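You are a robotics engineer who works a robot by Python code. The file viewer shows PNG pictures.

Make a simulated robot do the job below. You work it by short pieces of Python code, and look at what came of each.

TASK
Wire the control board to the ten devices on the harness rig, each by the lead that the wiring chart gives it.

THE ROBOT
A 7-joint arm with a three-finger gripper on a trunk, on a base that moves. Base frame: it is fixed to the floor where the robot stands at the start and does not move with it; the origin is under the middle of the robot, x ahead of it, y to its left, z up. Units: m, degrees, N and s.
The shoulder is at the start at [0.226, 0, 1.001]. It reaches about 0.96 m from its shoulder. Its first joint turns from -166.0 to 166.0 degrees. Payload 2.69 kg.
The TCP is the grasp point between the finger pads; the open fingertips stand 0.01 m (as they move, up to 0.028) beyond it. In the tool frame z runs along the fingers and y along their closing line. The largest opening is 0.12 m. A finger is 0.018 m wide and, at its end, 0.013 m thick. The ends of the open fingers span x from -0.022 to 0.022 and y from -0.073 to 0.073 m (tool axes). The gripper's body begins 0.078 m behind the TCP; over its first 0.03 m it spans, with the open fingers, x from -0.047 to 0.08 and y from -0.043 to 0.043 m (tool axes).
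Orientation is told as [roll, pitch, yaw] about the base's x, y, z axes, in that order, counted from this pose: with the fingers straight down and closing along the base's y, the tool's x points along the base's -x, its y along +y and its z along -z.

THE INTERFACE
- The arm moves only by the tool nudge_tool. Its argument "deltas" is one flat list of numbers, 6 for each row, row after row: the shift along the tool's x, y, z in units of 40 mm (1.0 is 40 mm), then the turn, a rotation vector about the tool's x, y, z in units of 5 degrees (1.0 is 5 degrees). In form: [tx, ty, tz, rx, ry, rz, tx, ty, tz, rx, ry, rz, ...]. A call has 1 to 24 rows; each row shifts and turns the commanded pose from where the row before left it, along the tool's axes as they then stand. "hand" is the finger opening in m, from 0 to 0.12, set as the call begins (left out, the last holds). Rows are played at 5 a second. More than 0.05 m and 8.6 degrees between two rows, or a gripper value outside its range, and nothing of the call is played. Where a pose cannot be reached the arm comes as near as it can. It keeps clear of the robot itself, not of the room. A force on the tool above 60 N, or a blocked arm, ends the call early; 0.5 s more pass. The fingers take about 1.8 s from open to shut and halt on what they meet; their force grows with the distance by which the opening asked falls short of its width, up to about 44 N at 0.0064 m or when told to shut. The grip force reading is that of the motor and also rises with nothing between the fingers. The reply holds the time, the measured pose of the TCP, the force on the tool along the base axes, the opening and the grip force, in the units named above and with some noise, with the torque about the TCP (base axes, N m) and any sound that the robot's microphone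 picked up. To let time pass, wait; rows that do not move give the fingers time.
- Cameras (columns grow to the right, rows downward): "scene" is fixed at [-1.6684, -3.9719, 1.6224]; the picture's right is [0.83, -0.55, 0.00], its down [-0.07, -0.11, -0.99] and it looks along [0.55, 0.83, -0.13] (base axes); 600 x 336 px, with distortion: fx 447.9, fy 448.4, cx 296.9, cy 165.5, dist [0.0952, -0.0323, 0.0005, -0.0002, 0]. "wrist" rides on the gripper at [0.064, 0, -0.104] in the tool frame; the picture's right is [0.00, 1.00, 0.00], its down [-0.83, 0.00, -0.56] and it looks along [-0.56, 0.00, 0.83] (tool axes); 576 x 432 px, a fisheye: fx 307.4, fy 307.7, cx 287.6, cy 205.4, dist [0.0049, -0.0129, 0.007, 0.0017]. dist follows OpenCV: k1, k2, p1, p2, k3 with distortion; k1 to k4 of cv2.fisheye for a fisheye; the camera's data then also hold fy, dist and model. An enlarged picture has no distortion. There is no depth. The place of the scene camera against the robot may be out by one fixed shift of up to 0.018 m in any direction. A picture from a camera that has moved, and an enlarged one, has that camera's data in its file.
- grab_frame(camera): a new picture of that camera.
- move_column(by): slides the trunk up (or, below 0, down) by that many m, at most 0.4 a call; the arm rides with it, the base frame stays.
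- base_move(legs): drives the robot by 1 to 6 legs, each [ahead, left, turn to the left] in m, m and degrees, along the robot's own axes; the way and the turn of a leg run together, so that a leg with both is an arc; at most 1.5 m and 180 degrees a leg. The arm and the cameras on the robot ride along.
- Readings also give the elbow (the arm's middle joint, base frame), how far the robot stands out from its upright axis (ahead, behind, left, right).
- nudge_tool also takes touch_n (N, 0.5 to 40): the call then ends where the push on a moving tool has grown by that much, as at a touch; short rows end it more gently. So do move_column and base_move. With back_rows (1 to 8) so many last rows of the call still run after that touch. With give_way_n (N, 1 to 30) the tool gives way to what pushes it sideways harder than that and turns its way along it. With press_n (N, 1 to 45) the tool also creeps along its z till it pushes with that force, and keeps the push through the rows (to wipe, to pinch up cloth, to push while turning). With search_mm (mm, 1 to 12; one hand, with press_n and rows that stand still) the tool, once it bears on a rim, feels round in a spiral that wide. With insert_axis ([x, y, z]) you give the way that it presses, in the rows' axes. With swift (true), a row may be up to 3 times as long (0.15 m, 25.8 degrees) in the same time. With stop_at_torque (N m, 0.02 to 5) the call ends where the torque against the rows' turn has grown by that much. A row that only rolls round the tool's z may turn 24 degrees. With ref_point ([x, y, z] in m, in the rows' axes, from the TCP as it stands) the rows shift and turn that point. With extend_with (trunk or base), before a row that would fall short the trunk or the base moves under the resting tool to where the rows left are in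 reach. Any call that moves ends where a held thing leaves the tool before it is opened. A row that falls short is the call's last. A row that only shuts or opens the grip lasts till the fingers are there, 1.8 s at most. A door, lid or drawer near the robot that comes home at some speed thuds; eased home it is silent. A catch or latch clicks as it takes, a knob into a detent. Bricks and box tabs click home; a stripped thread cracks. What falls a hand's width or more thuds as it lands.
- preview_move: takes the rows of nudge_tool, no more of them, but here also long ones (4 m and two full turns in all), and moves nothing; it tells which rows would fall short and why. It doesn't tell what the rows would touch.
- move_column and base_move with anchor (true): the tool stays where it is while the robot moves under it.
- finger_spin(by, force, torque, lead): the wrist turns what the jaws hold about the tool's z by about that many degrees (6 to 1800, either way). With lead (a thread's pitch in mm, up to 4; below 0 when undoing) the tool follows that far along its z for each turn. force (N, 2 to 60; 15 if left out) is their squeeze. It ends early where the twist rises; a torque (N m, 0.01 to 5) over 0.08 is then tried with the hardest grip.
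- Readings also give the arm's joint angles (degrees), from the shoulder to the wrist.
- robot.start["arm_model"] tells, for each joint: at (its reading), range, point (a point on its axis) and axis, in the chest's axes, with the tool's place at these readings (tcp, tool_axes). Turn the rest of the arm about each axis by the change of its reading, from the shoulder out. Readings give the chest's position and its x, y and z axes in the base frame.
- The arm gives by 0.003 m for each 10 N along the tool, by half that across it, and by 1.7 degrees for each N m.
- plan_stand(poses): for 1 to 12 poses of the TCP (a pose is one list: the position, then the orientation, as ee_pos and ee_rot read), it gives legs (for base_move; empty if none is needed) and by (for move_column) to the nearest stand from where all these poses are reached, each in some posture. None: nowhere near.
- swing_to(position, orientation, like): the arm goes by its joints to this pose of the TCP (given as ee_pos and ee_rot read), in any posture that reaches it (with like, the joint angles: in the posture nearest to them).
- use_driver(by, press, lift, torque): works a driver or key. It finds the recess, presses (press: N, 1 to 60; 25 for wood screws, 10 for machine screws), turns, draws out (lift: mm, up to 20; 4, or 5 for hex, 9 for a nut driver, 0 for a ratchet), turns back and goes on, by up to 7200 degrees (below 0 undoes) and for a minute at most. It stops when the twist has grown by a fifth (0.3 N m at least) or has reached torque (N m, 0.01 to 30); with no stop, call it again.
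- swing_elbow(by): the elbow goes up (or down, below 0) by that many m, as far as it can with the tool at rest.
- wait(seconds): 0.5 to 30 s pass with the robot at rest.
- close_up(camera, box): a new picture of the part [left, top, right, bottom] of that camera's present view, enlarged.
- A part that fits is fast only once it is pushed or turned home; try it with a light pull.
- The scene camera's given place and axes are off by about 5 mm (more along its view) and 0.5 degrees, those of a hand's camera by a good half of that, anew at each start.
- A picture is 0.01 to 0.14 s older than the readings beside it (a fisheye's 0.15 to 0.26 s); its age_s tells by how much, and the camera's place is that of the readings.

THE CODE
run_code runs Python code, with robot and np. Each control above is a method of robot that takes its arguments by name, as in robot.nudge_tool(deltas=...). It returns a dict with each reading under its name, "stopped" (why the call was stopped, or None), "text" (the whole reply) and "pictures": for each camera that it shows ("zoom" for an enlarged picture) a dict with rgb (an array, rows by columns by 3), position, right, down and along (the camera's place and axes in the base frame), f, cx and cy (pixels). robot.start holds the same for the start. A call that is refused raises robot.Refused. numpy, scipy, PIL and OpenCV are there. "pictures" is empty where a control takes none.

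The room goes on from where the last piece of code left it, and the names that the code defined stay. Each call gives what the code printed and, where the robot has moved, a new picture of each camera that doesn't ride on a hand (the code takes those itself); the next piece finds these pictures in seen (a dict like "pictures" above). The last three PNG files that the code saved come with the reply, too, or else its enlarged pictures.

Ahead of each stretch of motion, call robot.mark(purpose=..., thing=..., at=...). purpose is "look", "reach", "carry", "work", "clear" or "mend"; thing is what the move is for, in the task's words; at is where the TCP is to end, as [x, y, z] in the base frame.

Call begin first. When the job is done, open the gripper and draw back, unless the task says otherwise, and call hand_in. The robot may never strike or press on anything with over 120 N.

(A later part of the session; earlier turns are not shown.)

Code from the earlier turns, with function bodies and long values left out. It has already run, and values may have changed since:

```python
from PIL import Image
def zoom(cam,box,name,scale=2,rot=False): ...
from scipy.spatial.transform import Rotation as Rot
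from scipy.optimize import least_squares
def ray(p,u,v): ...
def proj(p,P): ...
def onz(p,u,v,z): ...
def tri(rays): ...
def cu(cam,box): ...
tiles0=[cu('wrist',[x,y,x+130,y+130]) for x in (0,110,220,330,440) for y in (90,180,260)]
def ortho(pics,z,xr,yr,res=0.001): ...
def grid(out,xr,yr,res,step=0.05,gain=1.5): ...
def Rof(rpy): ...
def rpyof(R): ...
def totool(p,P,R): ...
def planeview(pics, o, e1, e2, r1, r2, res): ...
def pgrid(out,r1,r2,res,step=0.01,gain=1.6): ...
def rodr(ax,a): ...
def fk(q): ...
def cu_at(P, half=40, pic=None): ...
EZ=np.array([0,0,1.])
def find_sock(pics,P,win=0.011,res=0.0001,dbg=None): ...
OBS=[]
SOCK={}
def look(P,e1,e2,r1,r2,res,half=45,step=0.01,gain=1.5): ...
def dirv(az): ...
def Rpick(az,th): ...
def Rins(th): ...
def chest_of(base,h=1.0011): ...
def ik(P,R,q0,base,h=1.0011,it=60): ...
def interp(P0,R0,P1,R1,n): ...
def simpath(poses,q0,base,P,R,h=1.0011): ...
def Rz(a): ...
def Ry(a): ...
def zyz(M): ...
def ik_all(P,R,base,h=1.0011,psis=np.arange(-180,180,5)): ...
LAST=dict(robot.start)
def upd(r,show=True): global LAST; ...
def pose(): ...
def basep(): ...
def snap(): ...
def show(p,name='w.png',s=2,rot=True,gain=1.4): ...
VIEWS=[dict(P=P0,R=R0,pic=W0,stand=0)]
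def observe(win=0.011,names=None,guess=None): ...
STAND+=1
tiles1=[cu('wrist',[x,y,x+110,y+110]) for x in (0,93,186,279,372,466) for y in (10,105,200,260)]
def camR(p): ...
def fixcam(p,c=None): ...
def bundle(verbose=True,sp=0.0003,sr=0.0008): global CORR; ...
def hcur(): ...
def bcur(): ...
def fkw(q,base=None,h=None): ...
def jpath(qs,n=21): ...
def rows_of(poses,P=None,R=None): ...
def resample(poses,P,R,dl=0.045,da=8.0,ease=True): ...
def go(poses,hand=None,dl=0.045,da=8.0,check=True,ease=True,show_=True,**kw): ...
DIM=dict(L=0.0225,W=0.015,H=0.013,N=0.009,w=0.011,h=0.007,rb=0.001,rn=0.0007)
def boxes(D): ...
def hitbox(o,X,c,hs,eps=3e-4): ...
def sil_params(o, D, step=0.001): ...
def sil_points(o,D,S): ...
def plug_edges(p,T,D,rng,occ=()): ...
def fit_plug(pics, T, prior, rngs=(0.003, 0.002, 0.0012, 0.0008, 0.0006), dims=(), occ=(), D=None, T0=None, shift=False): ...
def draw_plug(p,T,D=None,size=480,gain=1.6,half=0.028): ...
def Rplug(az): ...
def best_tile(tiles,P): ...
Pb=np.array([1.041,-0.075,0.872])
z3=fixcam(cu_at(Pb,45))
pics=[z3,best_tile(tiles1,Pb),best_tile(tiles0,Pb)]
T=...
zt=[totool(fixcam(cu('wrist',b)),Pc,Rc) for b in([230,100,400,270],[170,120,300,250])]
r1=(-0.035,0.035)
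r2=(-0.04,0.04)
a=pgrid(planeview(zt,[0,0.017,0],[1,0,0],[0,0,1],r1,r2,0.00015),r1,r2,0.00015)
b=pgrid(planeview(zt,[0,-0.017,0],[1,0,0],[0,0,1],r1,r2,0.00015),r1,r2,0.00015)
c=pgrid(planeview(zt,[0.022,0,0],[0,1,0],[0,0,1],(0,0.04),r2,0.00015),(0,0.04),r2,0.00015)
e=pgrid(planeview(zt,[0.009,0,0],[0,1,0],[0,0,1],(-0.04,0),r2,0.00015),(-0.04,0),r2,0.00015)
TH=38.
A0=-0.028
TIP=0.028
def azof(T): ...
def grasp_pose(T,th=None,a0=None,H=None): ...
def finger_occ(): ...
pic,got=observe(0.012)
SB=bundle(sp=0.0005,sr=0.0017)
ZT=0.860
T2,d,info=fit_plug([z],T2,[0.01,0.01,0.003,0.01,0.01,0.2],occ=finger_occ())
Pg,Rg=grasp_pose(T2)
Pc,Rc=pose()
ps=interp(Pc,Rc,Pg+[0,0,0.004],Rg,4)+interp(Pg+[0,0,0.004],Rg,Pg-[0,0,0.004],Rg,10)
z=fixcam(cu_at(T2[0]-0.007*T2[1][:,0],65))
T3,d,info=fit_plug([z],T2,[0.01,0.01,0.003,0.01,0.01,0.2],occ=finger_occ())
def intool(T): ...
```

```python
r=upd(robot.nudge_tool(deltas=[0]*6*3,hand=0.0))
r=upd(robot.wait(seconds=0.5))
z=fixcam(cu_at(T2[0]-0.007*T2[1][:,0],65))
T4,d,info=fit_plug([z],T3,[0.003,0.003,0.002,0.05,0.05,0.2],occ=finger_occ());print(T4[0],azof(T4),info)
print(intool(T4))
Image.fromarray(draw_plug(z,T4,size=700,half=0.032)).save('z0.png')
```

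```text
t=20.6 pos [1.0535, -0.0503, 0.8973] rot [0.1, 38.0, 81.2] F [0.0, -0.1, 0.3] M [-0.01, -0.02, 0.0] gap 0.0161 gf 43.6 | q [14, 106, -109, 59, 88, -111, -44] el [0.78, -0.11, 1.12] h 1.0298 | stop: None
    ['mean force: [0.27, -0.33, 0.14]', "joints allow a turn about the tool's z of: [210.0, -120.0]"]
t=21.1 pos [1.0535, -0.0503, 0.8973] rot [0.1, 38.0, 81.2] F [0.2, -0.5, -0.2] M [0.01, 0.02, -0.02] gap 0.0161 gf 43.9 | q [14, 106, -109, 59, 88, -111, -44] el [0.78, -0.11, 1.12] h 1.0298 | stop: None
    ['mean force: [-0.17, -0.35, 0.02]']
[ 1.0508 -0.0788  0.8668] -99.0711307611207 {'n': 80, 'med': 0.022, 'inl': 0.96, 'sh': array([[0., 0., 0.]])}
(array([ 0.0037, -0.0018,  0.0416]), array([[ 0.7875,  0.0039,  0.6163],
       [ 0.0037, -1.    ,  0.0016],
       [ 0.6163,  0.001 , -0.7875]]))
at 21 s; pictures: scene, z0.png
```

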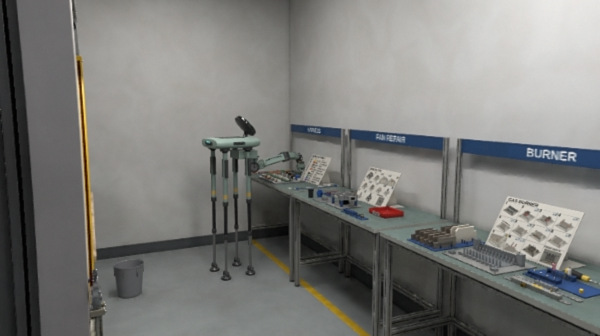

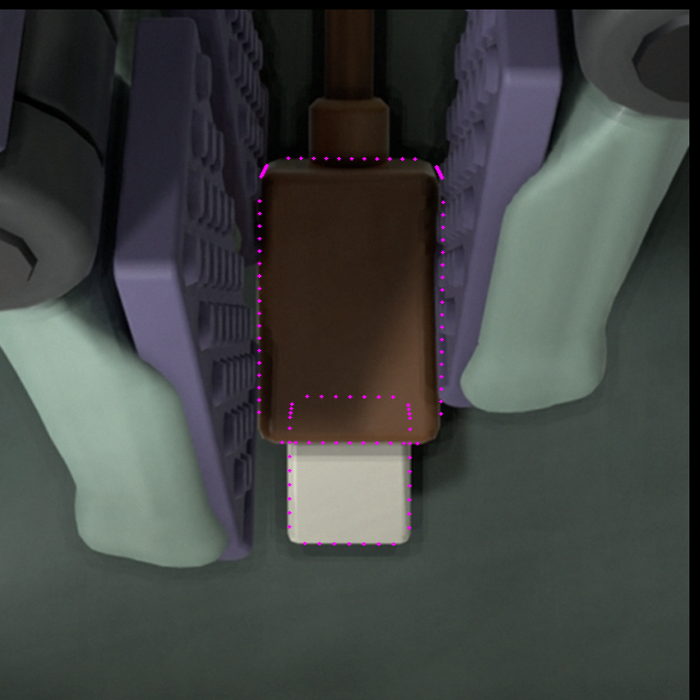

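```python
v=SOCK['X1']-SOCK['X10'];AZ=np.arctan2(-v[0],v[1]);print(np.degrees(AZ))
EX=np.array([np.cos(AZ),np.sin(AZ),0]);EY=np.array([-np.sin(AZ),np.cos(AZ),0])
RS=np.stack([-EZ,-EY,-EX],1)
IN=intool(T4);IN_NOM=IN
def ins_pose(S,hgt,IN):
    R=RS@IN[1].T
    return np.array(S)+(hgt+DIM['N'])*EZ-R@IN[0],R
def spline(pts,n=40):
    from scipy.interpolate import CubicSpline,PchipInterpolator
    pts=np.array(pts,float);s=np.r_[0,np.cumsum(np.linalg.norm(np.diff(pts,axis=0),axis=1)**0.7)];s/=s[-1]
    return PchipInterpolator(s,pts)(np.linspace(0,1,n+1)[1:])
def azth(R):
    y=R[:,1];az=np.degrees(np.arctan2(y[0],-y[1]));a=dirv(az)
    return az,np.degrees(np.arctan2(R[:,2]@a,-R[2,2]))
def wrapaz(a): return (a-20)%360+20
def path(pts,R1,t0=0.1,t1=0.9,n=40,P=None,R=None,p0=None,p1=None):
    if P is None:P,R=pose()
    ps=spline([P]+list(pts),n);a0,h0=azth(R);a1,h1=azth(R1);a0=wrapaz(a0);a1=wrapaz(a1)
    d0=Rot.from_matrix(Rpick(a0,h0).T@R).as_rotvec();d1=Rot.from_matrix(Rpick(a1,h1).T@R1).as_rotvec();out=[]
    f=lambda s,a,b:(lambda u:0.5*u+0.5*u*u*(3-2*u))(np.clip((s-a)/(b-a),0,1))
    for p,s in zip(ps,np.linspace(0,1,n+1)[1:]):
        u=f(s,t0,t1);w=f(s,t0 if p0 is None else p0,t1 if p1 is None else p1)
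        out.append((p,Rpick(a0+(a1-a0)*u,h0+(h1-h0)*w)@Rot.from_rotvec(d0*(1-u)+d1*u).as_matrix()))
    return out
Pi,Ri=ins_pose(SOCK['pump'],0.03,IN);print(Pi,azth(Ri))
Pc,Rc=pose()
robot.mark(purpose='carry',thing='brown lead to the pump',at=ins_pose(SOCK['pump'],-0.01,IN)[0].tolist())
pp=path([Pc+[0,0.005,0.05],[0.98,0.05,1.02],Pi+[0,-0.01,0.04],Pi],Ri,0.12,0.85)
r=go(pp)
r=upd(robot.wait(seconds=0.5))
pic=snap();show(pic)
p=zoom('scene',[250,155,320,194],'z1.png')
```

```text
-9.377844136756188
[0.9015 0.1583 0.9679] (np.float64(170.71469400356807), np.float64(-51.95115584680463))
t=25.4 pos [0.9005, 0.1587, 0.9648] rot [-0.5, -51.9, -8.9] F [0.5, -0.1, -0.4] M [-0.02, -0.01, 0.01] gap 0.0161 gf 44.1 | q [25, 112, -87, 127, 61, -99, 111] el [0.75, -0.17, 1.16] h 1.0305 | stop: None
    ["joints allow a turn about the tool's z of: [70.0, -280.0]"]
t=25.9 pos [0.9006, 0.1588, 0.9645] rot [-0.6, -51.7, -8.9] F [0.5, 0.5, -0.1] M [-0.01, 0.0, 0.01] gap 0.0161 gf 43.7 | q [25, 112, -87, 126, 61, -99, 111] el [0.75, -0.17, 1.16] h 1.0304 | stop: None
    ['mean force: [0.03, -0.21, -0.36]']
at 26 s; pictures: scene, w.png, z1.png
```

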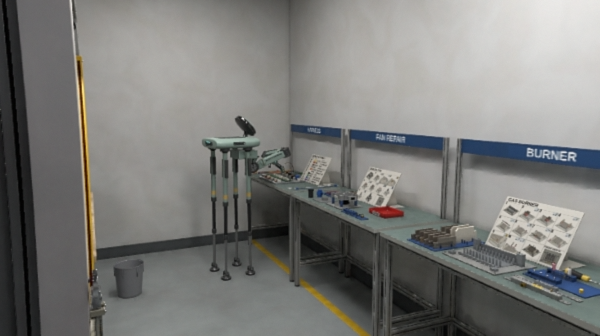

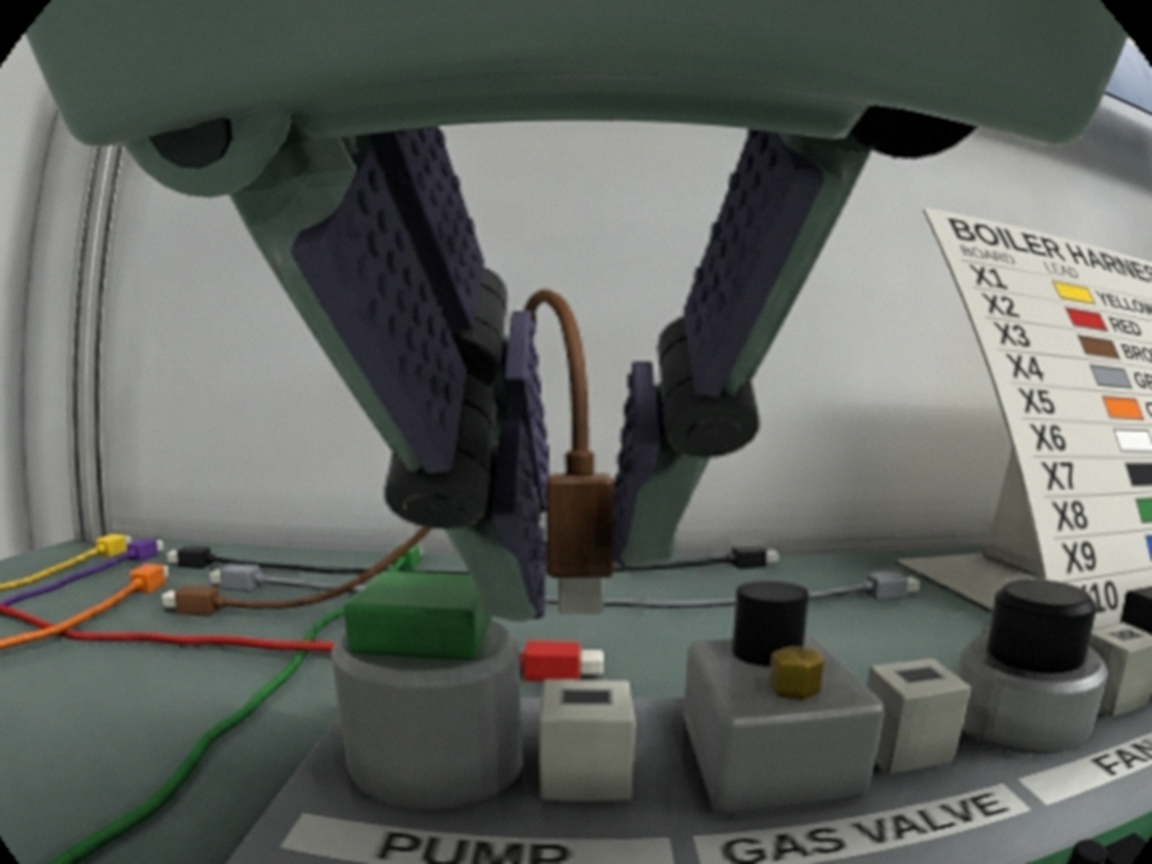

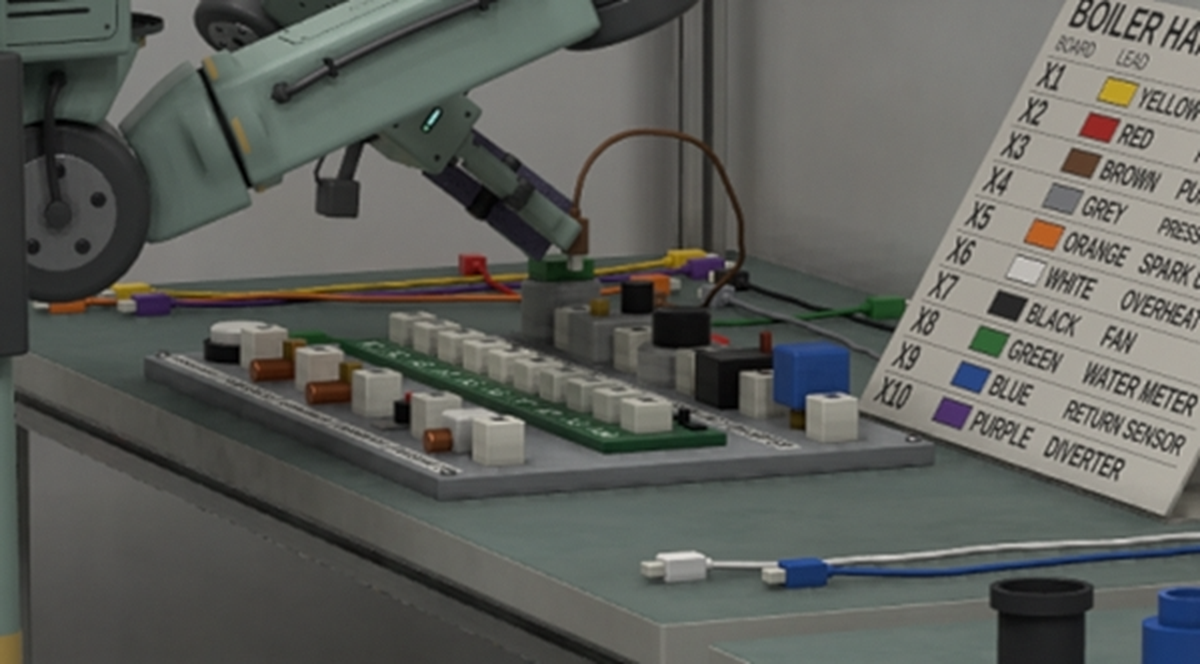

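```python
PLUGGED={}
def setpose(z,pic):
    q=dict(z)
    for k in('position','right','down','along'): q[k]=np.array(pic[k])
    q['fixed']=pic.get('fixed',False);return q
def observe(win=0.012,names=None,dbg=None,maxd=0.6):
    raw=snap();pic=fixcam(raw);P,R=pose();vi=len(VIEWS);got={};o=pic['position'];Rf=camR(pic);Rr=camR(raw);obs=[]
    for k in (names or SOCK):
        if k in PLUGGED: continue
        S=SOCK[k];u,v=proj(pic,S)[0];dist=np.linalg.norm(S-o)
        if not(12<u<564 and 12<v<375) or (S-o)@pic['along']<0.02 or dist>maxd or (o[2]-S[2])/dist<0.17: continue
        half=float(np.clip(307*0.025/dist,25,70))
        try: z=setpose(cu_at(S,half,pic),pic)
        except robot.Refused as e: continue
        f=find_sock([z],S,win=win,res=0.0001,dbg=dbg)
        if f and abs(f[1][0]-0.0125)<0.001 and abs(f[1][1]-0.0083)<0.0014:
            dc=Rf.T@(f[0]-o);dc/=np.linalg.norm(dc);got[k]=dc;obs.append(dict(view=vi,name=k,ray=(np.array(raw['position']),Rr@dc)))
    if len(obs)>=2: VIEWS.append(dict(P=P,R=R,pic={k:v for k,v in raw.items() if k!='rgb'},stand=STAND));OBS.extend(obs)
    return pic,got
def pnp(pic,got,sp=0.0009,sr=0.002):
    o=pic['position'];Rf=camR(pic)
    if not got: return np.zeros(6),None
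    dc=np.array(list(got.values()));S=np.array([SOCK[k] for k in got])
    def res(x):
        d=dc@(Rot.from_rotvec(x[3:]).as_matrix()@Rf).T
        return np.r_[np.cross(S-o-x[:3],d).ravel()/0.00008,x[:3]/sp,x[3:]/sr]
    s=least_squares(res,np.zeros(6),x_scale=1e-3,loss='soft_l1')
    return s.x,np.sqrt((s.fun[:-6].reshape(-1,3)**2).sum(1))*0.08
def seen_at(pic,x,S):
    # where the true point S lies in the frame of the present readings
    return pic['position']+Rot.from_rotvec(x[3:]).inv().apply(S-pic['position']-x[:3])
def inhand(IN,pic=None,prior=(0.002,0.002,0.002,0.03,0.05,0.03),rngs=(0.002,0.0012,0.0008,0.0006)):
    P,R=pose();T=(P+R@IN[0],R@IN[1]);pic=pic or fixcam(snap())
    z=setpose(cu_at(T[0]-0.007*T[1][:,0],60,pic),pic)
    T,d,info=fit_plug([z],T,prior,rngs=rngs,occ=finger_occ())
    I=intool(T);print('in hand',(I[0]*1e3).round(2),'rot',np.degrees(Rot.from_matrix(IN_NOM[1].T@I[1]).as_rotvec()).round(1),{k:info[k] for k in('n','med','inl')})
    return I,T,z
dbg=[]
pic,got=observe(dbg=dbg);x,e=pnp(pic,got);print(list(got),x*1e3,e)
SB=bundle(sp=0.0007,sr=0.0017)
I2,Tn,z=inhand(IN,pic)
S=seen_at(pic,x,SOCK['pump']);tipp=Tn[0]+DIM['N']*Tn[1][:,0];print('tip rel',np.array([EX,EY,EZ])@(tipp-S)*1e3)
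Image.fromarray(draw_plug(z,Tn,size=600)).save('z0.png');Image.fromarray(np.hstack(dbg)).save('z1.png')
```

```text
['pump', 'gas', 'fan'] [ 1.043  -0.5296 -1.2599 -0.3281  0.318   2.1044] [0.0213 0.0738 0.0462]
corr mm [ 0.3815 -2.3337  3.2598] deg [-0.1942  0.1946  0.0735] sd [0.8659 1.0685 1.4468] [0.0629 0.0755 0.0957] z [0.8995 0.0001] 0.0016346465364778834 rms mm 0.06463780813379717
view dev mm/deg [[-1.82, 0.17, 0.99, 0.01, 0.02, 0.02], [0.0, 0.0, 0.0, 0.0, -0.0, -0.0], [0.36, 0.39, 0.58, 0.05, -0.14, 0.17], [-0.33, 0.25, 0.09, 0.07, 0.02, -0.11], [-0.38, -0.4, -0.73, -0.03, -0.01, 0.0], [0.67, -0.53, -0.9, -0.03, 0.02, 0.06]]
pitch 0.04201309346014326
in hand [ 4.41 -0.25 41.52] rot [-0.4 -1.5  1.1] {'n': 59, 'med': 0.049, 'inl': 0.98}
tip rel [-0.7554  1.4652 24.7189]
at 26 s; pictures: z0.png, z1.png
```

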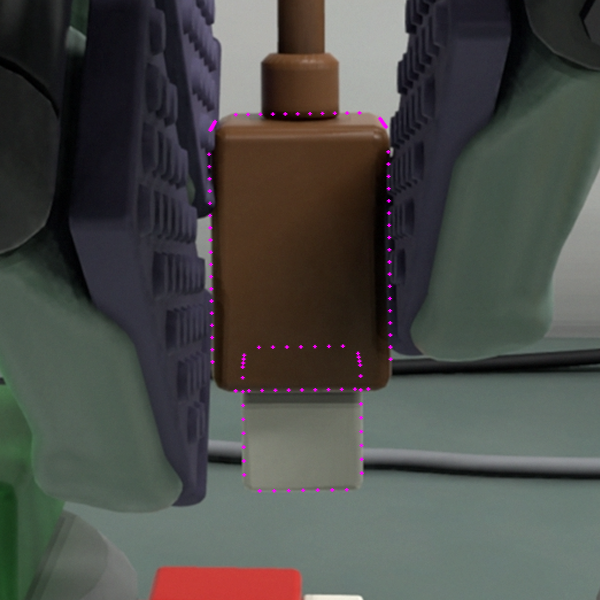

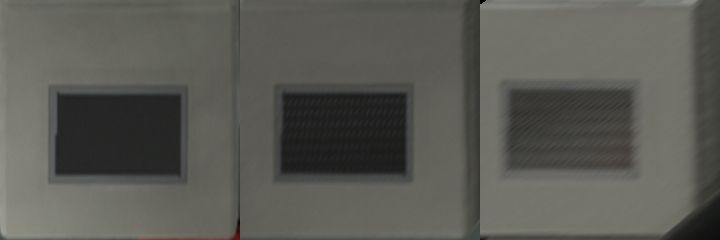

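```python
IN=I2
Pi,Ri=ins_pose(S,0.003,IN)
r=go([(Pi,Ri)],dl=0.006,check=False)
r=upd(robot.wait(seconds=0.5),False)
dbg=[]
pic,got=observe(dbg=dbg);x,e=pnp(pic,got);print(list(got),x*1e3,e)
I2,Tn,z=inhand(IN,pic)
S=seen_at(pic,x,SOCK['pump']);tipp=Tn[0]+DIM['N']*Tn[1][:,0];print('tip rel',np.array([EX,EY,EZ])@(tipp-S)*1e3)
Image.fromarray(draw_plug(z,Tn,size=700,half=0.036)).save('z0.png')
if dbg: Image.fromarray(np.hstack(dbg)).save('z1.png')
```

```text
t=27.2 pos [0.902, 0.1576, 0.9422] rot [1.0, -53.6, -10.2] F [-0.5, -0.3, -0.8] M [-0.03, 0.03, -0.02] gap 0.0161 gf 43.5 | q [24, 110, -91, 128, 56, -99, 114] el [0.76, -0.17, 1.15] h 1.0304 | stop: None
    ["joints allow a turn about the tool's z of: [70.0, -290.0]"]
['gas'] [-0.4055 -0.1969 -0.5852  0.2489  0.4117 -0.3495] [0.0051]
in hand [ 5.03 -0.53 40.77] rot [-1.7 -3.   0.9] {'n': 76, 'med': 0.048, 'inl': 0.93}
tip rel [-0.5967  0.6719  4.157 ]
at 28 s; pictures: scene, z0.png, z1.png
```

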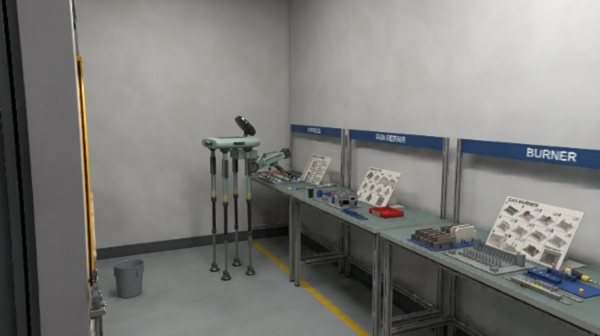

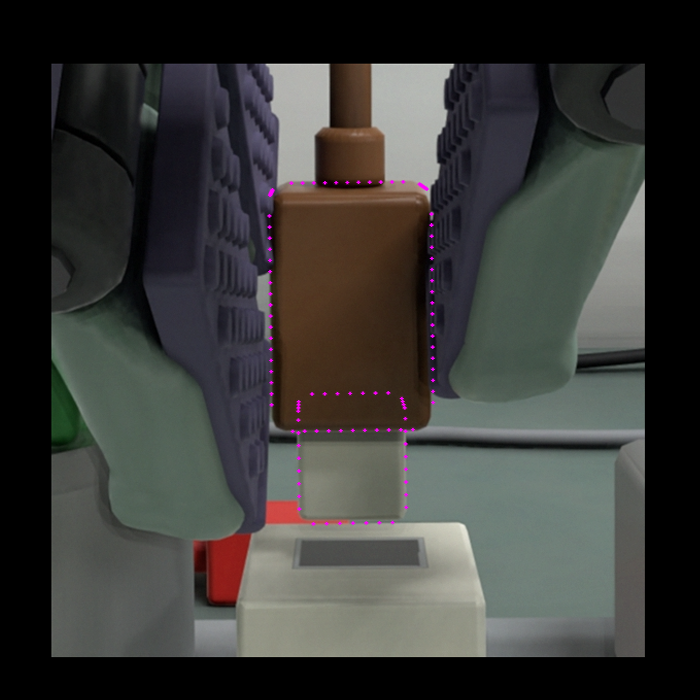

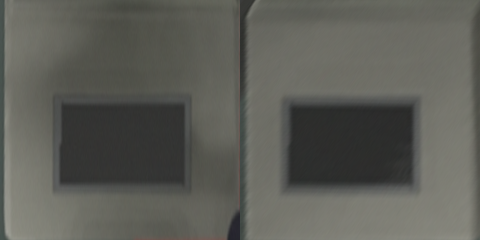

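```python
ims=[cu('scene',[273,165,293,176]) for _ in range(6)]
print(ims[0]['f'],ims[0]['cx'],ims[0]['cy'])
av=np.mean([p['rgb'].astype(float) for p in ims],0)
c=av[166-50:166+50,300-70:300+70]
Image.fromarray(np.clip(c*1.3,0,255).astype(np.uint8)).resize((140*8,100*8),Image.BICUBIC).save('z0.png')
for pr in [(0.002,0.002,0.0003,0.01,0.004,0.03),(0.002,0.002,0.002,0.01,0.004,0.03)]:
    I2,Tn,z=inhand(IN_NOM,pic,prior=pr);tipp=Tn[0]+DIM['N']*Tn[1][:,0];print('tip rel',np.array([EX,EY,EZ])@(tipp-S)*1e3)
z=setpose(cu_at(tipp,25,pic),pic);show(z,'z1.png',1.5)
```

```text
7014.8 517.6 87.3
in hand [ 4.23 -0.65 42.05] rot [ 0.1 -0.1  0.4] {'n': 80, 'med': 0.071, 'inl': 0.9}
tip rel [1.4107 0.6381 4.0381]
in hand [ 4.19 -0.64 42.15] rot [ 0.  -0.1  0.4] {'n': 80, 'med': 0.067, 'inl': 0.89}
tip rel [1.5244 0.6622 4.0141]
at 28 s; pictures: z0.png, z1.png
```

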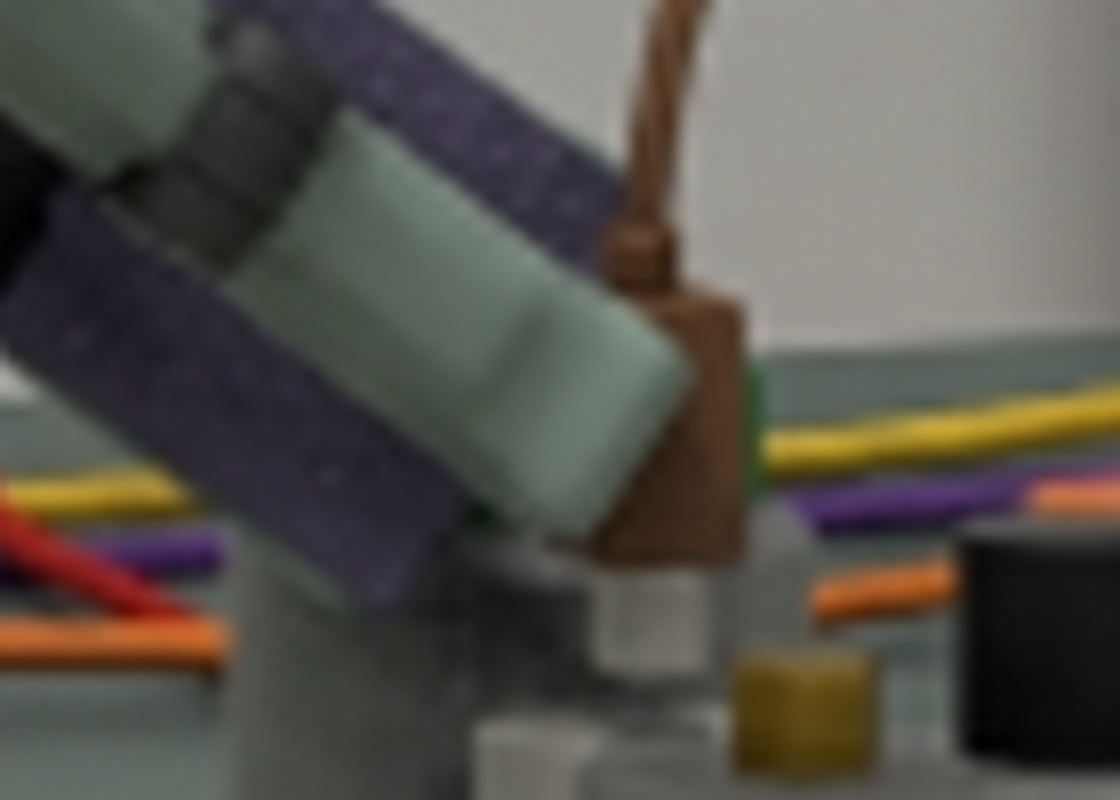

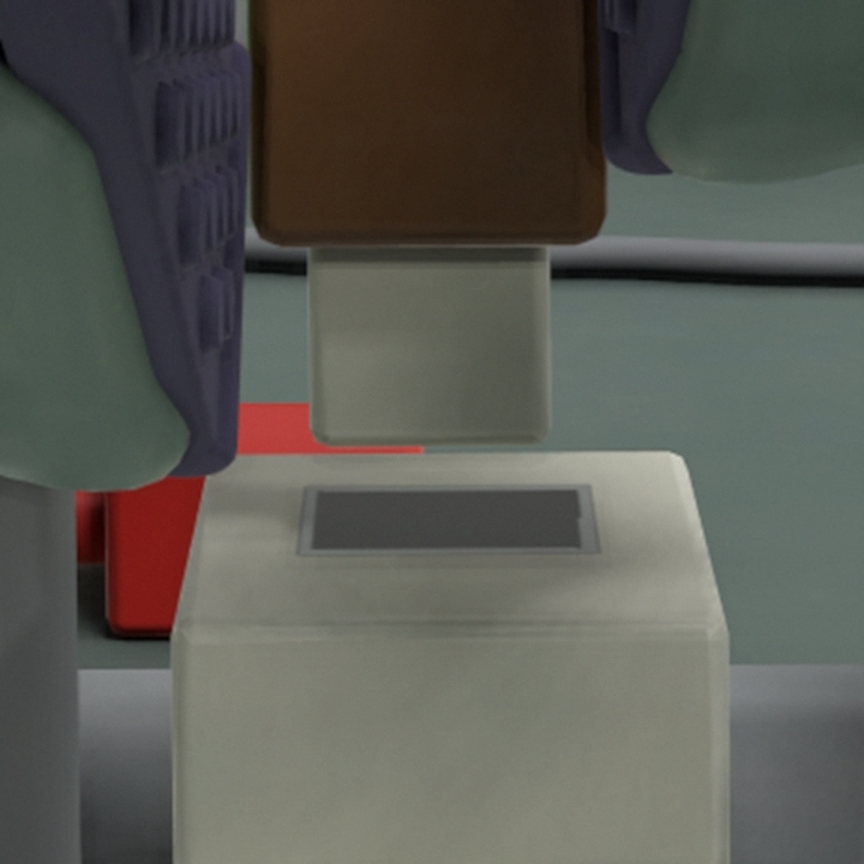

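```python
IN=(np.array([0.0042,-0.00064,0.0418]),IN_NOM[1]@Rot.from_rotvec(np.radians([0,-0.6,0.4])).as_matrix())
Pc,Rc=pose();tip_t=IN[0]+DIM['N']*IN[1][:,0];tip=Pc+Rc@tip_t;Ri=RS@IN[1].T
P1=tip-0.0008*EY+0.0002*EX-0.002*EZ-Ri@tip_t
ps=interp(Pc,Rc,P1,Ri,3)+interp(P1,Ri,P1-0.007*EZ,Ri,10)
robot.mark(purpose='work',thing='brown plug into the pump socket',at=(P1-0.012*EZ).tolist())
r=upd(robot.nudge_tool(deltas=rows_of(ps),touch_n=5))
r=upd(robot.wait(seconds=0.5))
pic=fixcam(snap())
I2,Tn,z=inhand(IN,pic,prior=(0.002,0.002,0.001,0.01,0.01,0.03))
Image.fromarray(draw_plug(z,Tn,size=700,half=0.03)).save('z0.png')
```

```text
t=31.2 pos [0.9031, 0.1566, 0.9369] rot [1.0, -52.8, -10.3] F [0.0, 0.5, 0.5] M [0.0, -0.05, -0.01] gap 0.0161 gf 43.6 | q [24, 110, -91, 128, 56, -98, 114] el [0.76, -0.16, 1.15] h 1.0321 | stop: stopped in row 13: the force on the tool changed by as much as was asked; the commanded pose now lies on the row's line, as far along as the tool got
    ["joints allow a turn about the tool's z of: [70.0, -290.0]", "stopped in row 13: the force on the tool changed by as much as was asked; the commanded pose now lies on the row's line, as far along as the tool got"]
t=31.7 pos [0.9031, 0.1566, 0.9369] rot [1.0, -52.8, -10.3] F [0.6, 0.1, 0.6] M [0.01, -0.01, 0.0] gap 0.0161 gf 43.4 | q [24, 110, -92, 128, 56, -98, 114] el [0.76, -0.16, 1.15] h 1.0321 | stop: None
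    ['mean force: [0.4, -0.26, 0.15]']
in hand [ 4.87 -0.19 43.19] rot [-0.1 -0.9  0.2] {'n': 51, 'med': 0.047, 'inl': 0.9}
at 32 s; pictures: scene, z0.png
```

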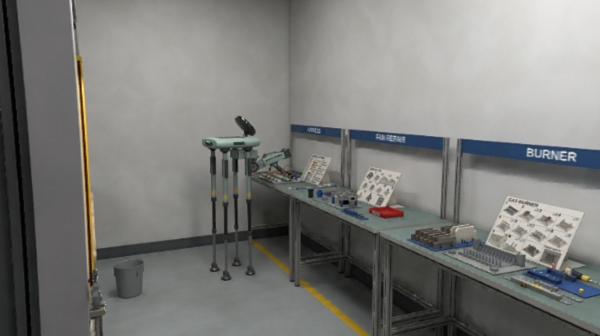

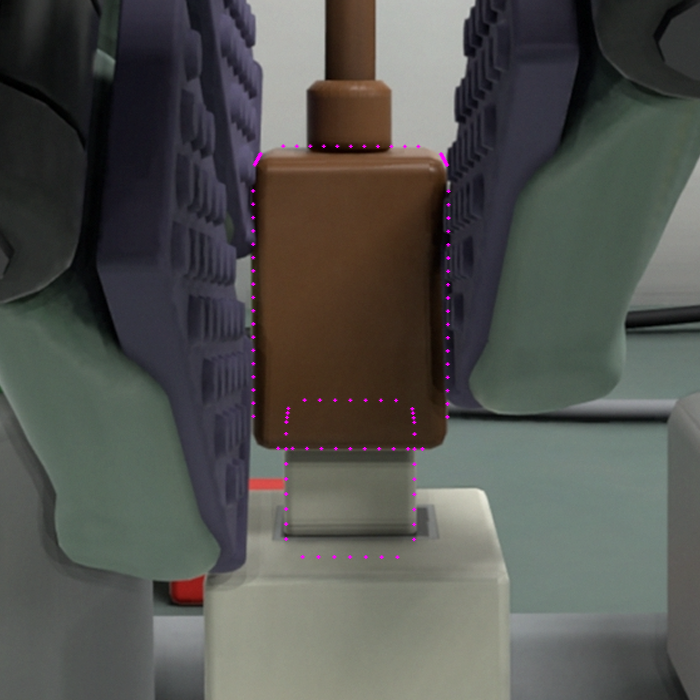

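```python
Pc,Rc=pose()
P1=Pc-0.0004*EY-0.001*EZ
ps=interp(Pc,Rc,P1,Rc,1)+interp(P1,Rc,P1-0.012*EZ,Rc,12)
r=upd(robot.nudge_tool(deltas=rows_of(ps),touch_n=15))
r=upd(robot.wait(seconds=0.5))
pic=fixcam(snap())
I2,Tn,z=inhand(IN,pic,prior=(0.002,0.002,0.001,0.01,0.01,0.03))
Image.fromarray(draw_plug(z,Tn,size=700,half=0.03)).save('z0.png')
```

```text
t=34.5 pos [0.9024, 0.157, 0.9276] rot [1.2, -53.7, -10.5] F [0.2, -0.3, 12.5] M [-0.07, -0.37, 0.0] gap 0.0161 gf 43.9 | q [24, 109, -93, 129, 54, -98, 115] el [0.76, -0.16, 1.15] h 1.0304 | stop: None
    ["joints allow a turn about the tool's z of: [70.0, -290.0]", 'heard: snap']
t=35.0 pos [0.9023, 0.157, 0.9276] rot [1.2, -53.8, -10.5] F [1.2, 0.1, 11.6] M [-0.09, -0.4, 0.02] gap 0.0161 gf 43.9 | q [24, 109, -93, 129, 54, -98, 116] el [0.76, -0.16, 1.15] h 1.0304 | stop: None
    ['mean force: [0.84, -0.09, 12.23]']
in hand [ 3.55  0.83 41.54] rot [ 0.2 -0.7  0.4] {'n': 62, 'med': 0.053, 'inl': 0.82}
at 35 s; pictures: scene, z0.png
```

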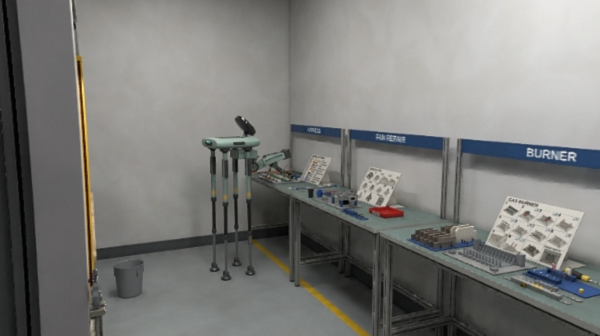

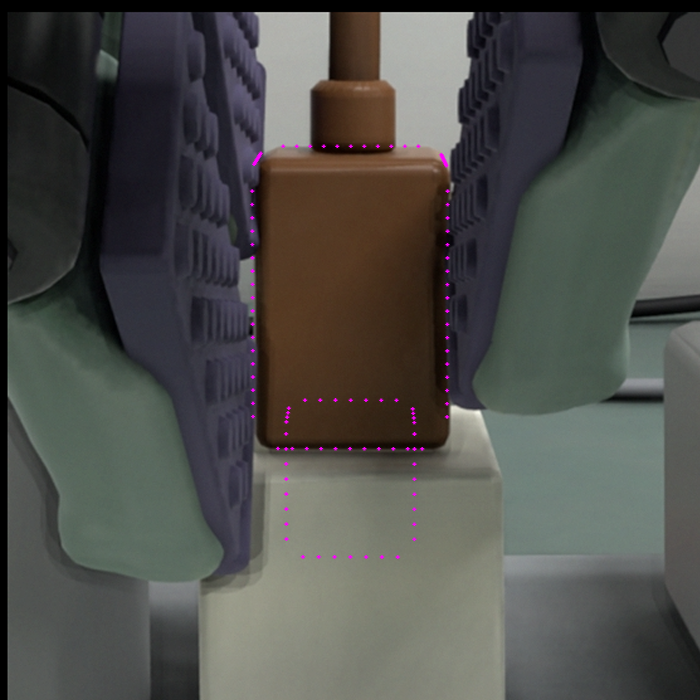

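```python
Pc,Rc=pose()
r=upd(robot.nudge_tool(deltas=rows_of(interp(Pc,Rc,Pc+0.0046*EZ,Rc,3))+[0.]*18))
pic=fixcam(snap());z=setpose(cu_at(Tn[0],60,pic),pic);show(z,'z0.png',1)
```

```text
t=36.3 pos [0.9027, 0.157, 0.9279] rot [0.9, -53.2, -10.2] F [2.0, 0.2, 2.4] M [-0.09, -0.22, 0.01] gap 0.0161 gf 43.5 | q [24, 109, -92, 129, 55, -98, 115] el [0.76, -0.17, 1.15] h 1.0312 | stop: None
    ['mean force: [1.14, 0.26, 3.17]', "joints allow a turn about the tool's z of: [70.0, -290.0]"]
at 36 s; pictures: scene, z0.png
```

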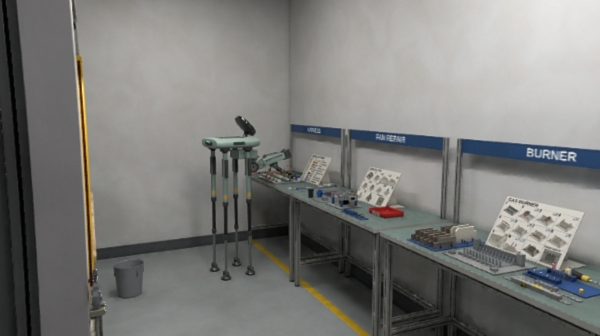

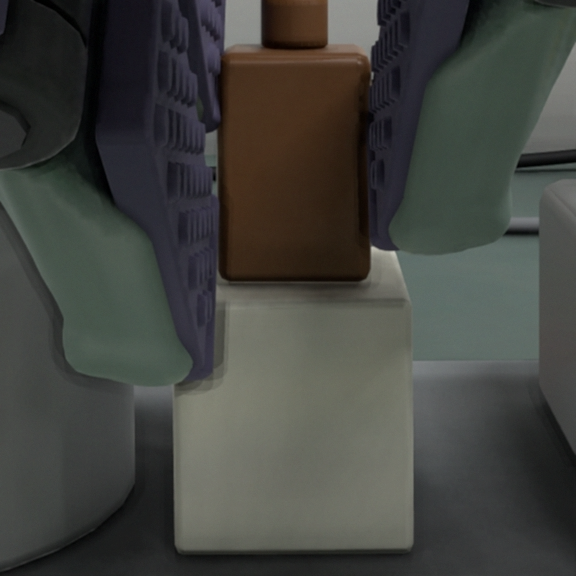

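```python
Pc,Rc=pose()
r=upd(robot.nudge_tool(deltas=rows_of(interp(Pc,Rc,Pc+0.0035*EZ,Rc,2))+[0.]*18))
pic=fixcam(snap());z=setpose(cu_at(Tn[0],60,pic),pic);show(z,'z0.png',1)
```

```text
t=37.4 pos [0.9025, 0.1559, 0.9291] rot [0.8, -52.4, -10.1] F [0.0, -0.8, -4.8] M [0.01, 0.11, -0.01] gap 0.0161 gf 43.8 | q [24, 109, -92, 128, 56, -98, 114] el [0.76, -0.17, 1.15] h 1.0311 | stop: None
    ['mean force: [0.04, 0.09, -5.41]', "joints allow a turn about the tool's z of: [70.0, -290.0]"]
at 37 s; pictures: scene, z0.png
```

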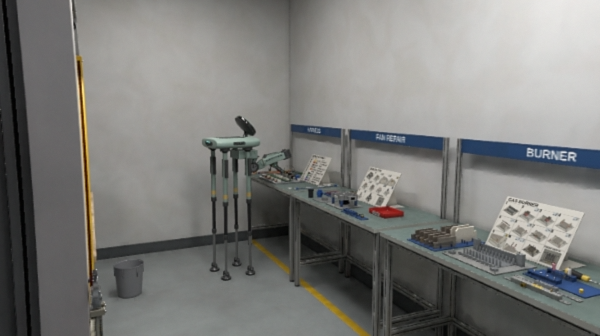

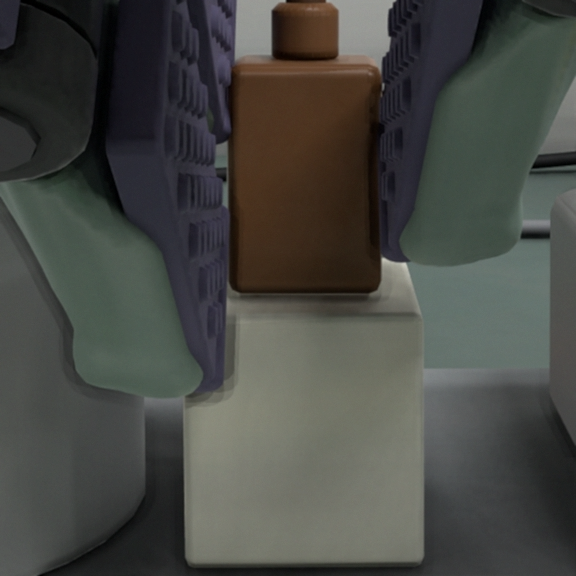

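```python
PLUGGED['pump']='brown'
def release(back=0.045,hand=0.022,then=None):
    P,R=pose();P1=P-back*R[:,2]
    robot.mark(purpose='clear',thing='plug',at=P1.tolist())
    r=upd(robot.nudge_tool(deltas=[0.]*6,hand=hand),False)
    return P1,R
P1,R1=release()
robot.mark(purpose='reach',thing='brown lead, second plug',at=[1.10,0.32,0.896])
Rv=Rpick(120,5);Pv=np.array([0.96,0.30,1.06])
pp=[(P1,R1)]+path([[0.87,0.2,1.03],Pv],Rv,0.0,1.0,P=P1,R=R1)
r=go(pp)
r=upd(robot.wait(seconds=0.5),False)
pic,got=observe();print(list(got));show(pic)
p=zoom('scene',[250,155,320,194],'z1.png')
```

```text
t=41.3 pos [0.9564, 0.3004, 1.0614] rot [0.0, 5.0, -60.0] F [-0.4, -0.2, -0.7] M [0.02, -0.04, 0.0] gap 0.0221 gf 0.1 | q [-8, 109, -77, 47, 100, -110, 120] el [0.76, 0.02, 1.16] h 1.0308 | stop: None
    ["joints allow a turn about the tool's z of: [50.0, -290.0]"]
['X1', 'X2', 'gas', 'spark', 'press', 'flow', 'return', 'over']
at 42 s; pictures: scene, w.png, z1.png
```

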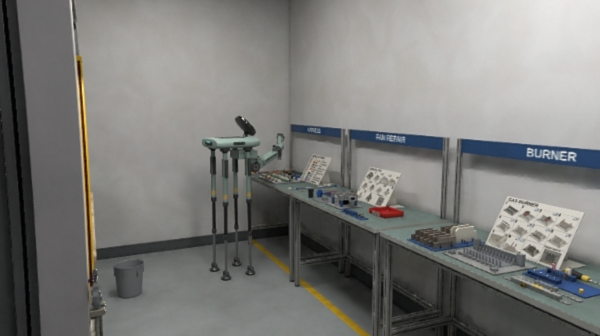

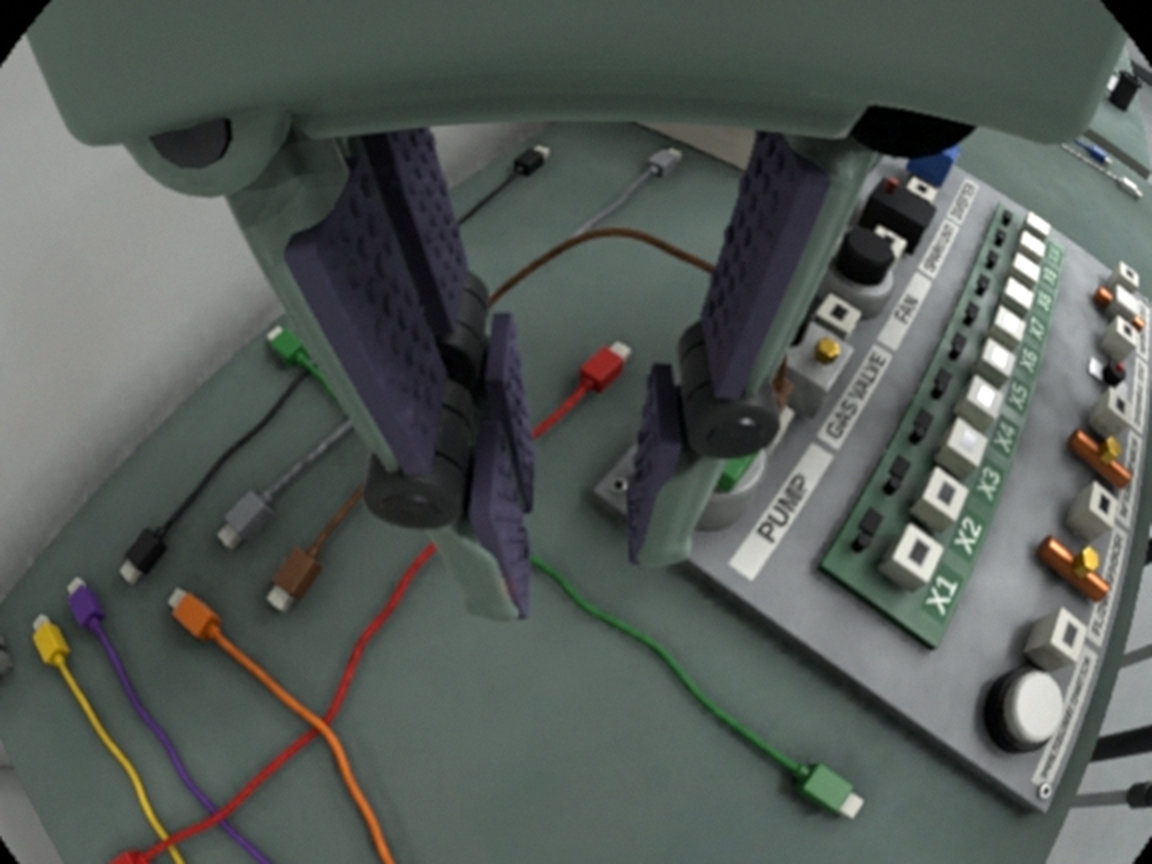

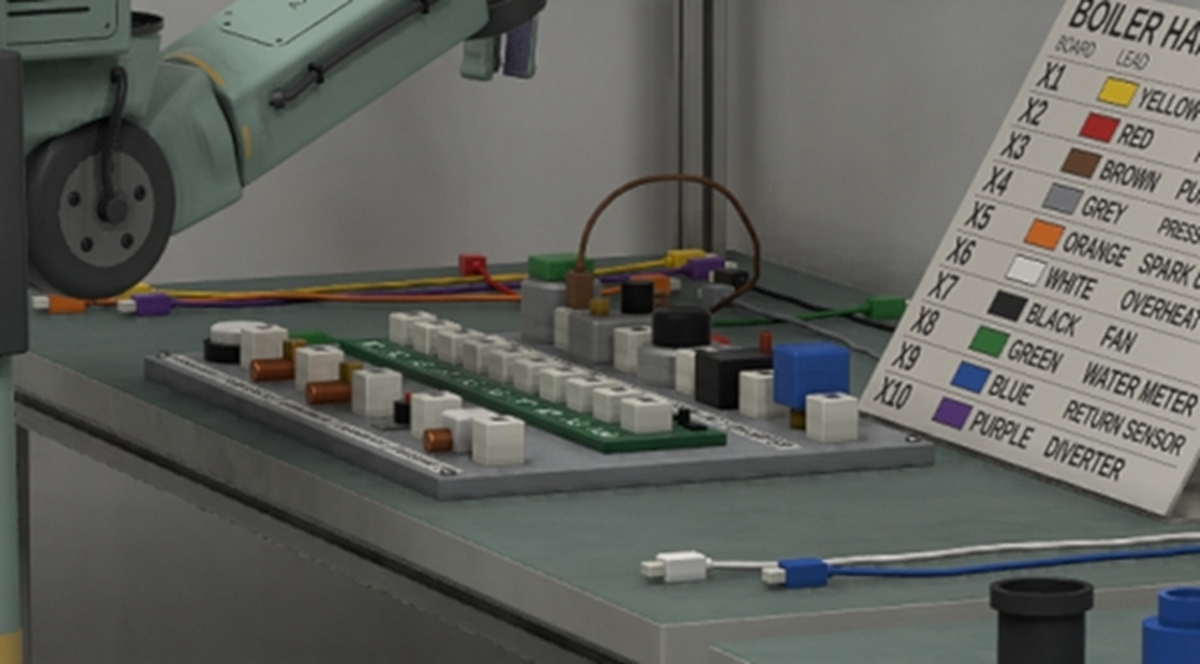

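```python
SB=bundle(sp=0.0007,sr=0.0017);SOCK.update(SB)
def disp2pix(u,v,s=2): return 575-((u+0.5)/s-0.5),431-((v+0.5)/s-0.5)
FLAT=[0.01,0.01,0.0008,0.01,0.01,0.3]
def refit(T,pic=None,prior=FLAT,rngs=(0.004,0.003,0.002,0.0012,0.0008,0.0006),T0=None):
    pic=pic or fixcam(snap());c=T[0]-0.007*T[1][:,0]
    z=setpose(cu_at(c,float(np.clip(307*0.03/np.linalg.norm(c-pic['position']),25,65)),pic),pic)
    T,d,info=fit_plug([z],T,prior,rngs=rngs,occ=finger_occ(),T0=T0)
    print('plug',T[0],'az %.1f'%azof(T),'tilt',np.degrees(np.arcsin(T[1][2,:2])).round(1),{k:info[k] for k in('n','med','inl')})
    return T,z,info
def locate(pic,body,nose,z0=None,side=False):
    z0=z0 or ZT+(0.008 if side else 0.0065)
    b=onz(pic,*disp2pix(*body),z0);n=onz(pic,*disp2pix(*nose),z0+0.001);n[2]=z0
    az=np.degrees(np.arctan2(*(n-b)[[1,0]]));R=Rplug(az)
    if side: R=R@Rot.from_euler('x',90,degrees=True).as_matrix()
    return refit((b+0.012*dirv(az),R),pic)
PL={};ims=[]
for k,b,n in[('brownL',(296,572),(280,598)),('greyL',(247,516),(229,538)),('blackL',(145,553),(131,572)),('orangeF',(196,616),(178,600)),('greenN',(826,788),(850,805)),('redR',(602,367),(619,353))]:
    print(k,end=' ');T,z,info=locate(pic,b,n);PL[k]=T;ims.append(draw_plug(z,T,size=240))
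Image.fromarray(np.hstack(ims)).save('z0.png')
```

```text
corr mm [ 0.4551 -2.0444  3.0377] deg [-0.208   0.2004  0.0643] sd [0.5627 0.6363 1.2235] [0.0511 0.0668 0.0892] z [0.9    0.0001] 0.0011941749885713293 rms mm 0.06430498809086475
view dev mm/deg [[-0.0, 0.0, -0.0, 0.0, 0.0, -0.0], [0.42, 0.45, 0.76, 0.05, -0.14, 0.2], [-0.27, 0.32, 0.27, 0.07, 0.02, -0.09], [-0.39, -0.4, -0.51, -0.03, -0.0, 0.01], [0.69, -0.36, -0.8, -0.03, 0.02, 0.08], [0.09, -0.25, -0.49, -0.02, 0.0, -0.08]]
pitch 0.042013686611840434
brownL plug [1.1095 0.3608 0.8667] az 91.1 tilt [ 0. -0.] {'n': 124, 'med': 0.029, 'inl': 0.98}
greyL plug [1.1624 0.352  0.8673] az 82.2 tilt [-0.6  0. ] {'n': 113, 'med': 0.042, 'inl': 0.99}
blackL plug [1.2122 0.4124 0.8664] az 87.8 tilt [ 0.5 -0. ] {'n': 111, 'med': 0.049, 'inl': 0.95}
orangeF plug [1.1606 0.4069 0.8661] az 1.4 tilt [-0.4 -0.3] {'n': 107, 'med': 0.03, 'inl': 1.0}
greenN plug [0.8058 0.3101 0.866 ] az 169.9 tilt [-0.1  0. ] {'n': 112, 'med': 0.022, 'inl': 0.96}
redR plug [1.0298 0.1372 0.8654] az -100.2 tilt [0.  0.5] {'n': 109, 'med': 0.035, 'inl': 1.0}
at 42 s; pictures: z0.png
```

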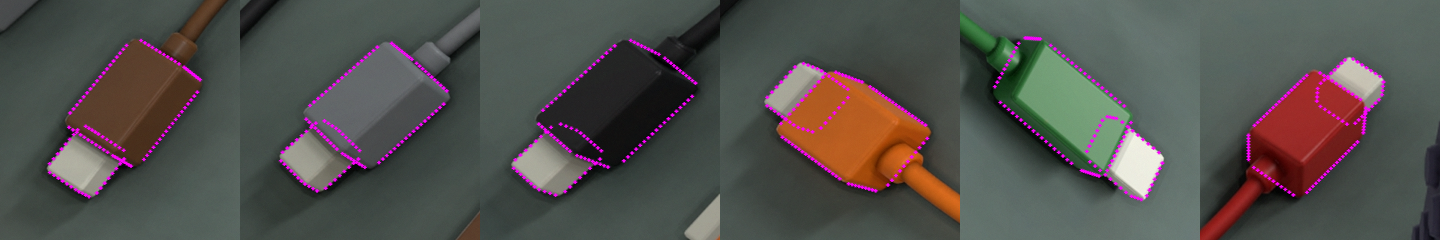

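```python
TIP=0.0288;A0=-0.0282
def DS(k): return dict(L=0.017 if k[0]=='X' else 0.025,W=0.024,H=0.024,N=-0.0016,w=0.002,h=0.002,rb=0.001,rn=0.0001)
RB=np.stack([EZ,EY,-EX],1)
ims=[]
for k in('X1','X2','press'):
    z=setpose(cu_at(SOCK[k]-0.01*EZ,40,pic),pic)
    x,e=pnp(pic,got);S=seen_at(pic,x,SOCK[k])
    Tb,d,info=fit_plug([z],(S,RB),[1e-4]*3+[0.002]*3,rngs=(0.002,0.0012,0.0008,0.0006),D=DS(k),dims=('L','W','H'))
    print(k,(Tb[0]-S)*1e3,{q:round(float(d[q])*1e3,2) for q in 'LWH'},info['med'],info['inl']);ims.append(draw_plug(z,Tb,d,size=300))
Image.fromarray(np.hstack(ims)).save('z1.png')
def hover(T,via=(),hand=0.028,up=0.022,thing='plug',t0=0.0,t1=0.85,**kw):
    Pg,Rg=grasp_pose(T,**kw)
    robot.mark(purpose='reach',thing=thing,at=Pg.tolist())
    r=go(path(list(via)+[Pg+[0,0,up+0.035]-0.01*dirv(azof(T)),Pg+[0,0,up]],Rg,t0,t1),hand=hand,dl=0.04)
    r=upd(robot.wait(seconds=0.5),False)
    pic=fixcam(snap());T,z,info=refit(T,pic)
    a=draw_plug(z,T,size=432);b=np.clip(pic['rgb'][::-1,::-1]*1.4,0,255).astype(np.uint8)
    Image.fromarray(np.hstack([a,b])).save('z0.png')
    return T
T=hover(PL['brownL'],thing='brown lead, second plug')
```

```text
X1 [ 0.0148  0.0183 -0.0168] {'L': 18.59, 'W': 23.64, 'H': 23.79} 0.017 1.0
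X2 [ 0.0989  0.0372 -0.0686] {'L': 18.18, 'W': 23.94, 'H': 23.94} 0.024 1.0
press [ 0.0976 -0.0313 -0.058 ] {'L': 26.53, 'W': 23.77, 'H': 23.53} 0.033 1.0
Traceback (most recent call last):
  File "code36", line 21, in <module>
    T=hover(PL['brownL'],thing='brown lead, second plug')
  File "code36", line 15, in hover
    r=go(path(list(via)+[Pg+[0,0,up+0.035]-0.01*dirv(azof(T)),Pg+[0,0,up]],Rg,t0,t1),hand=hand,dl=0.04)
  File "code19", line 18, in go
    if not tx.startswith('every row'): raise RuntimeError(tx)
                                       ^^^^^^^^^^^^^^^^^^^^^^
RuntimeError: would fall short: row 3, 4 (row 3: the arm is stretched; short by 0.03 m and 5.0 degrees; no clear posture reaches the last pose from here; it does with the base 0.1 m ahead and 0.0 to the left; it does with the tool turned by [0.0, -12.0, -9.0] degrees about the base axes; with extend_with the robot looks for a place from which the rows are in reach)
at 42 s; pictures: scene, z1.png
```

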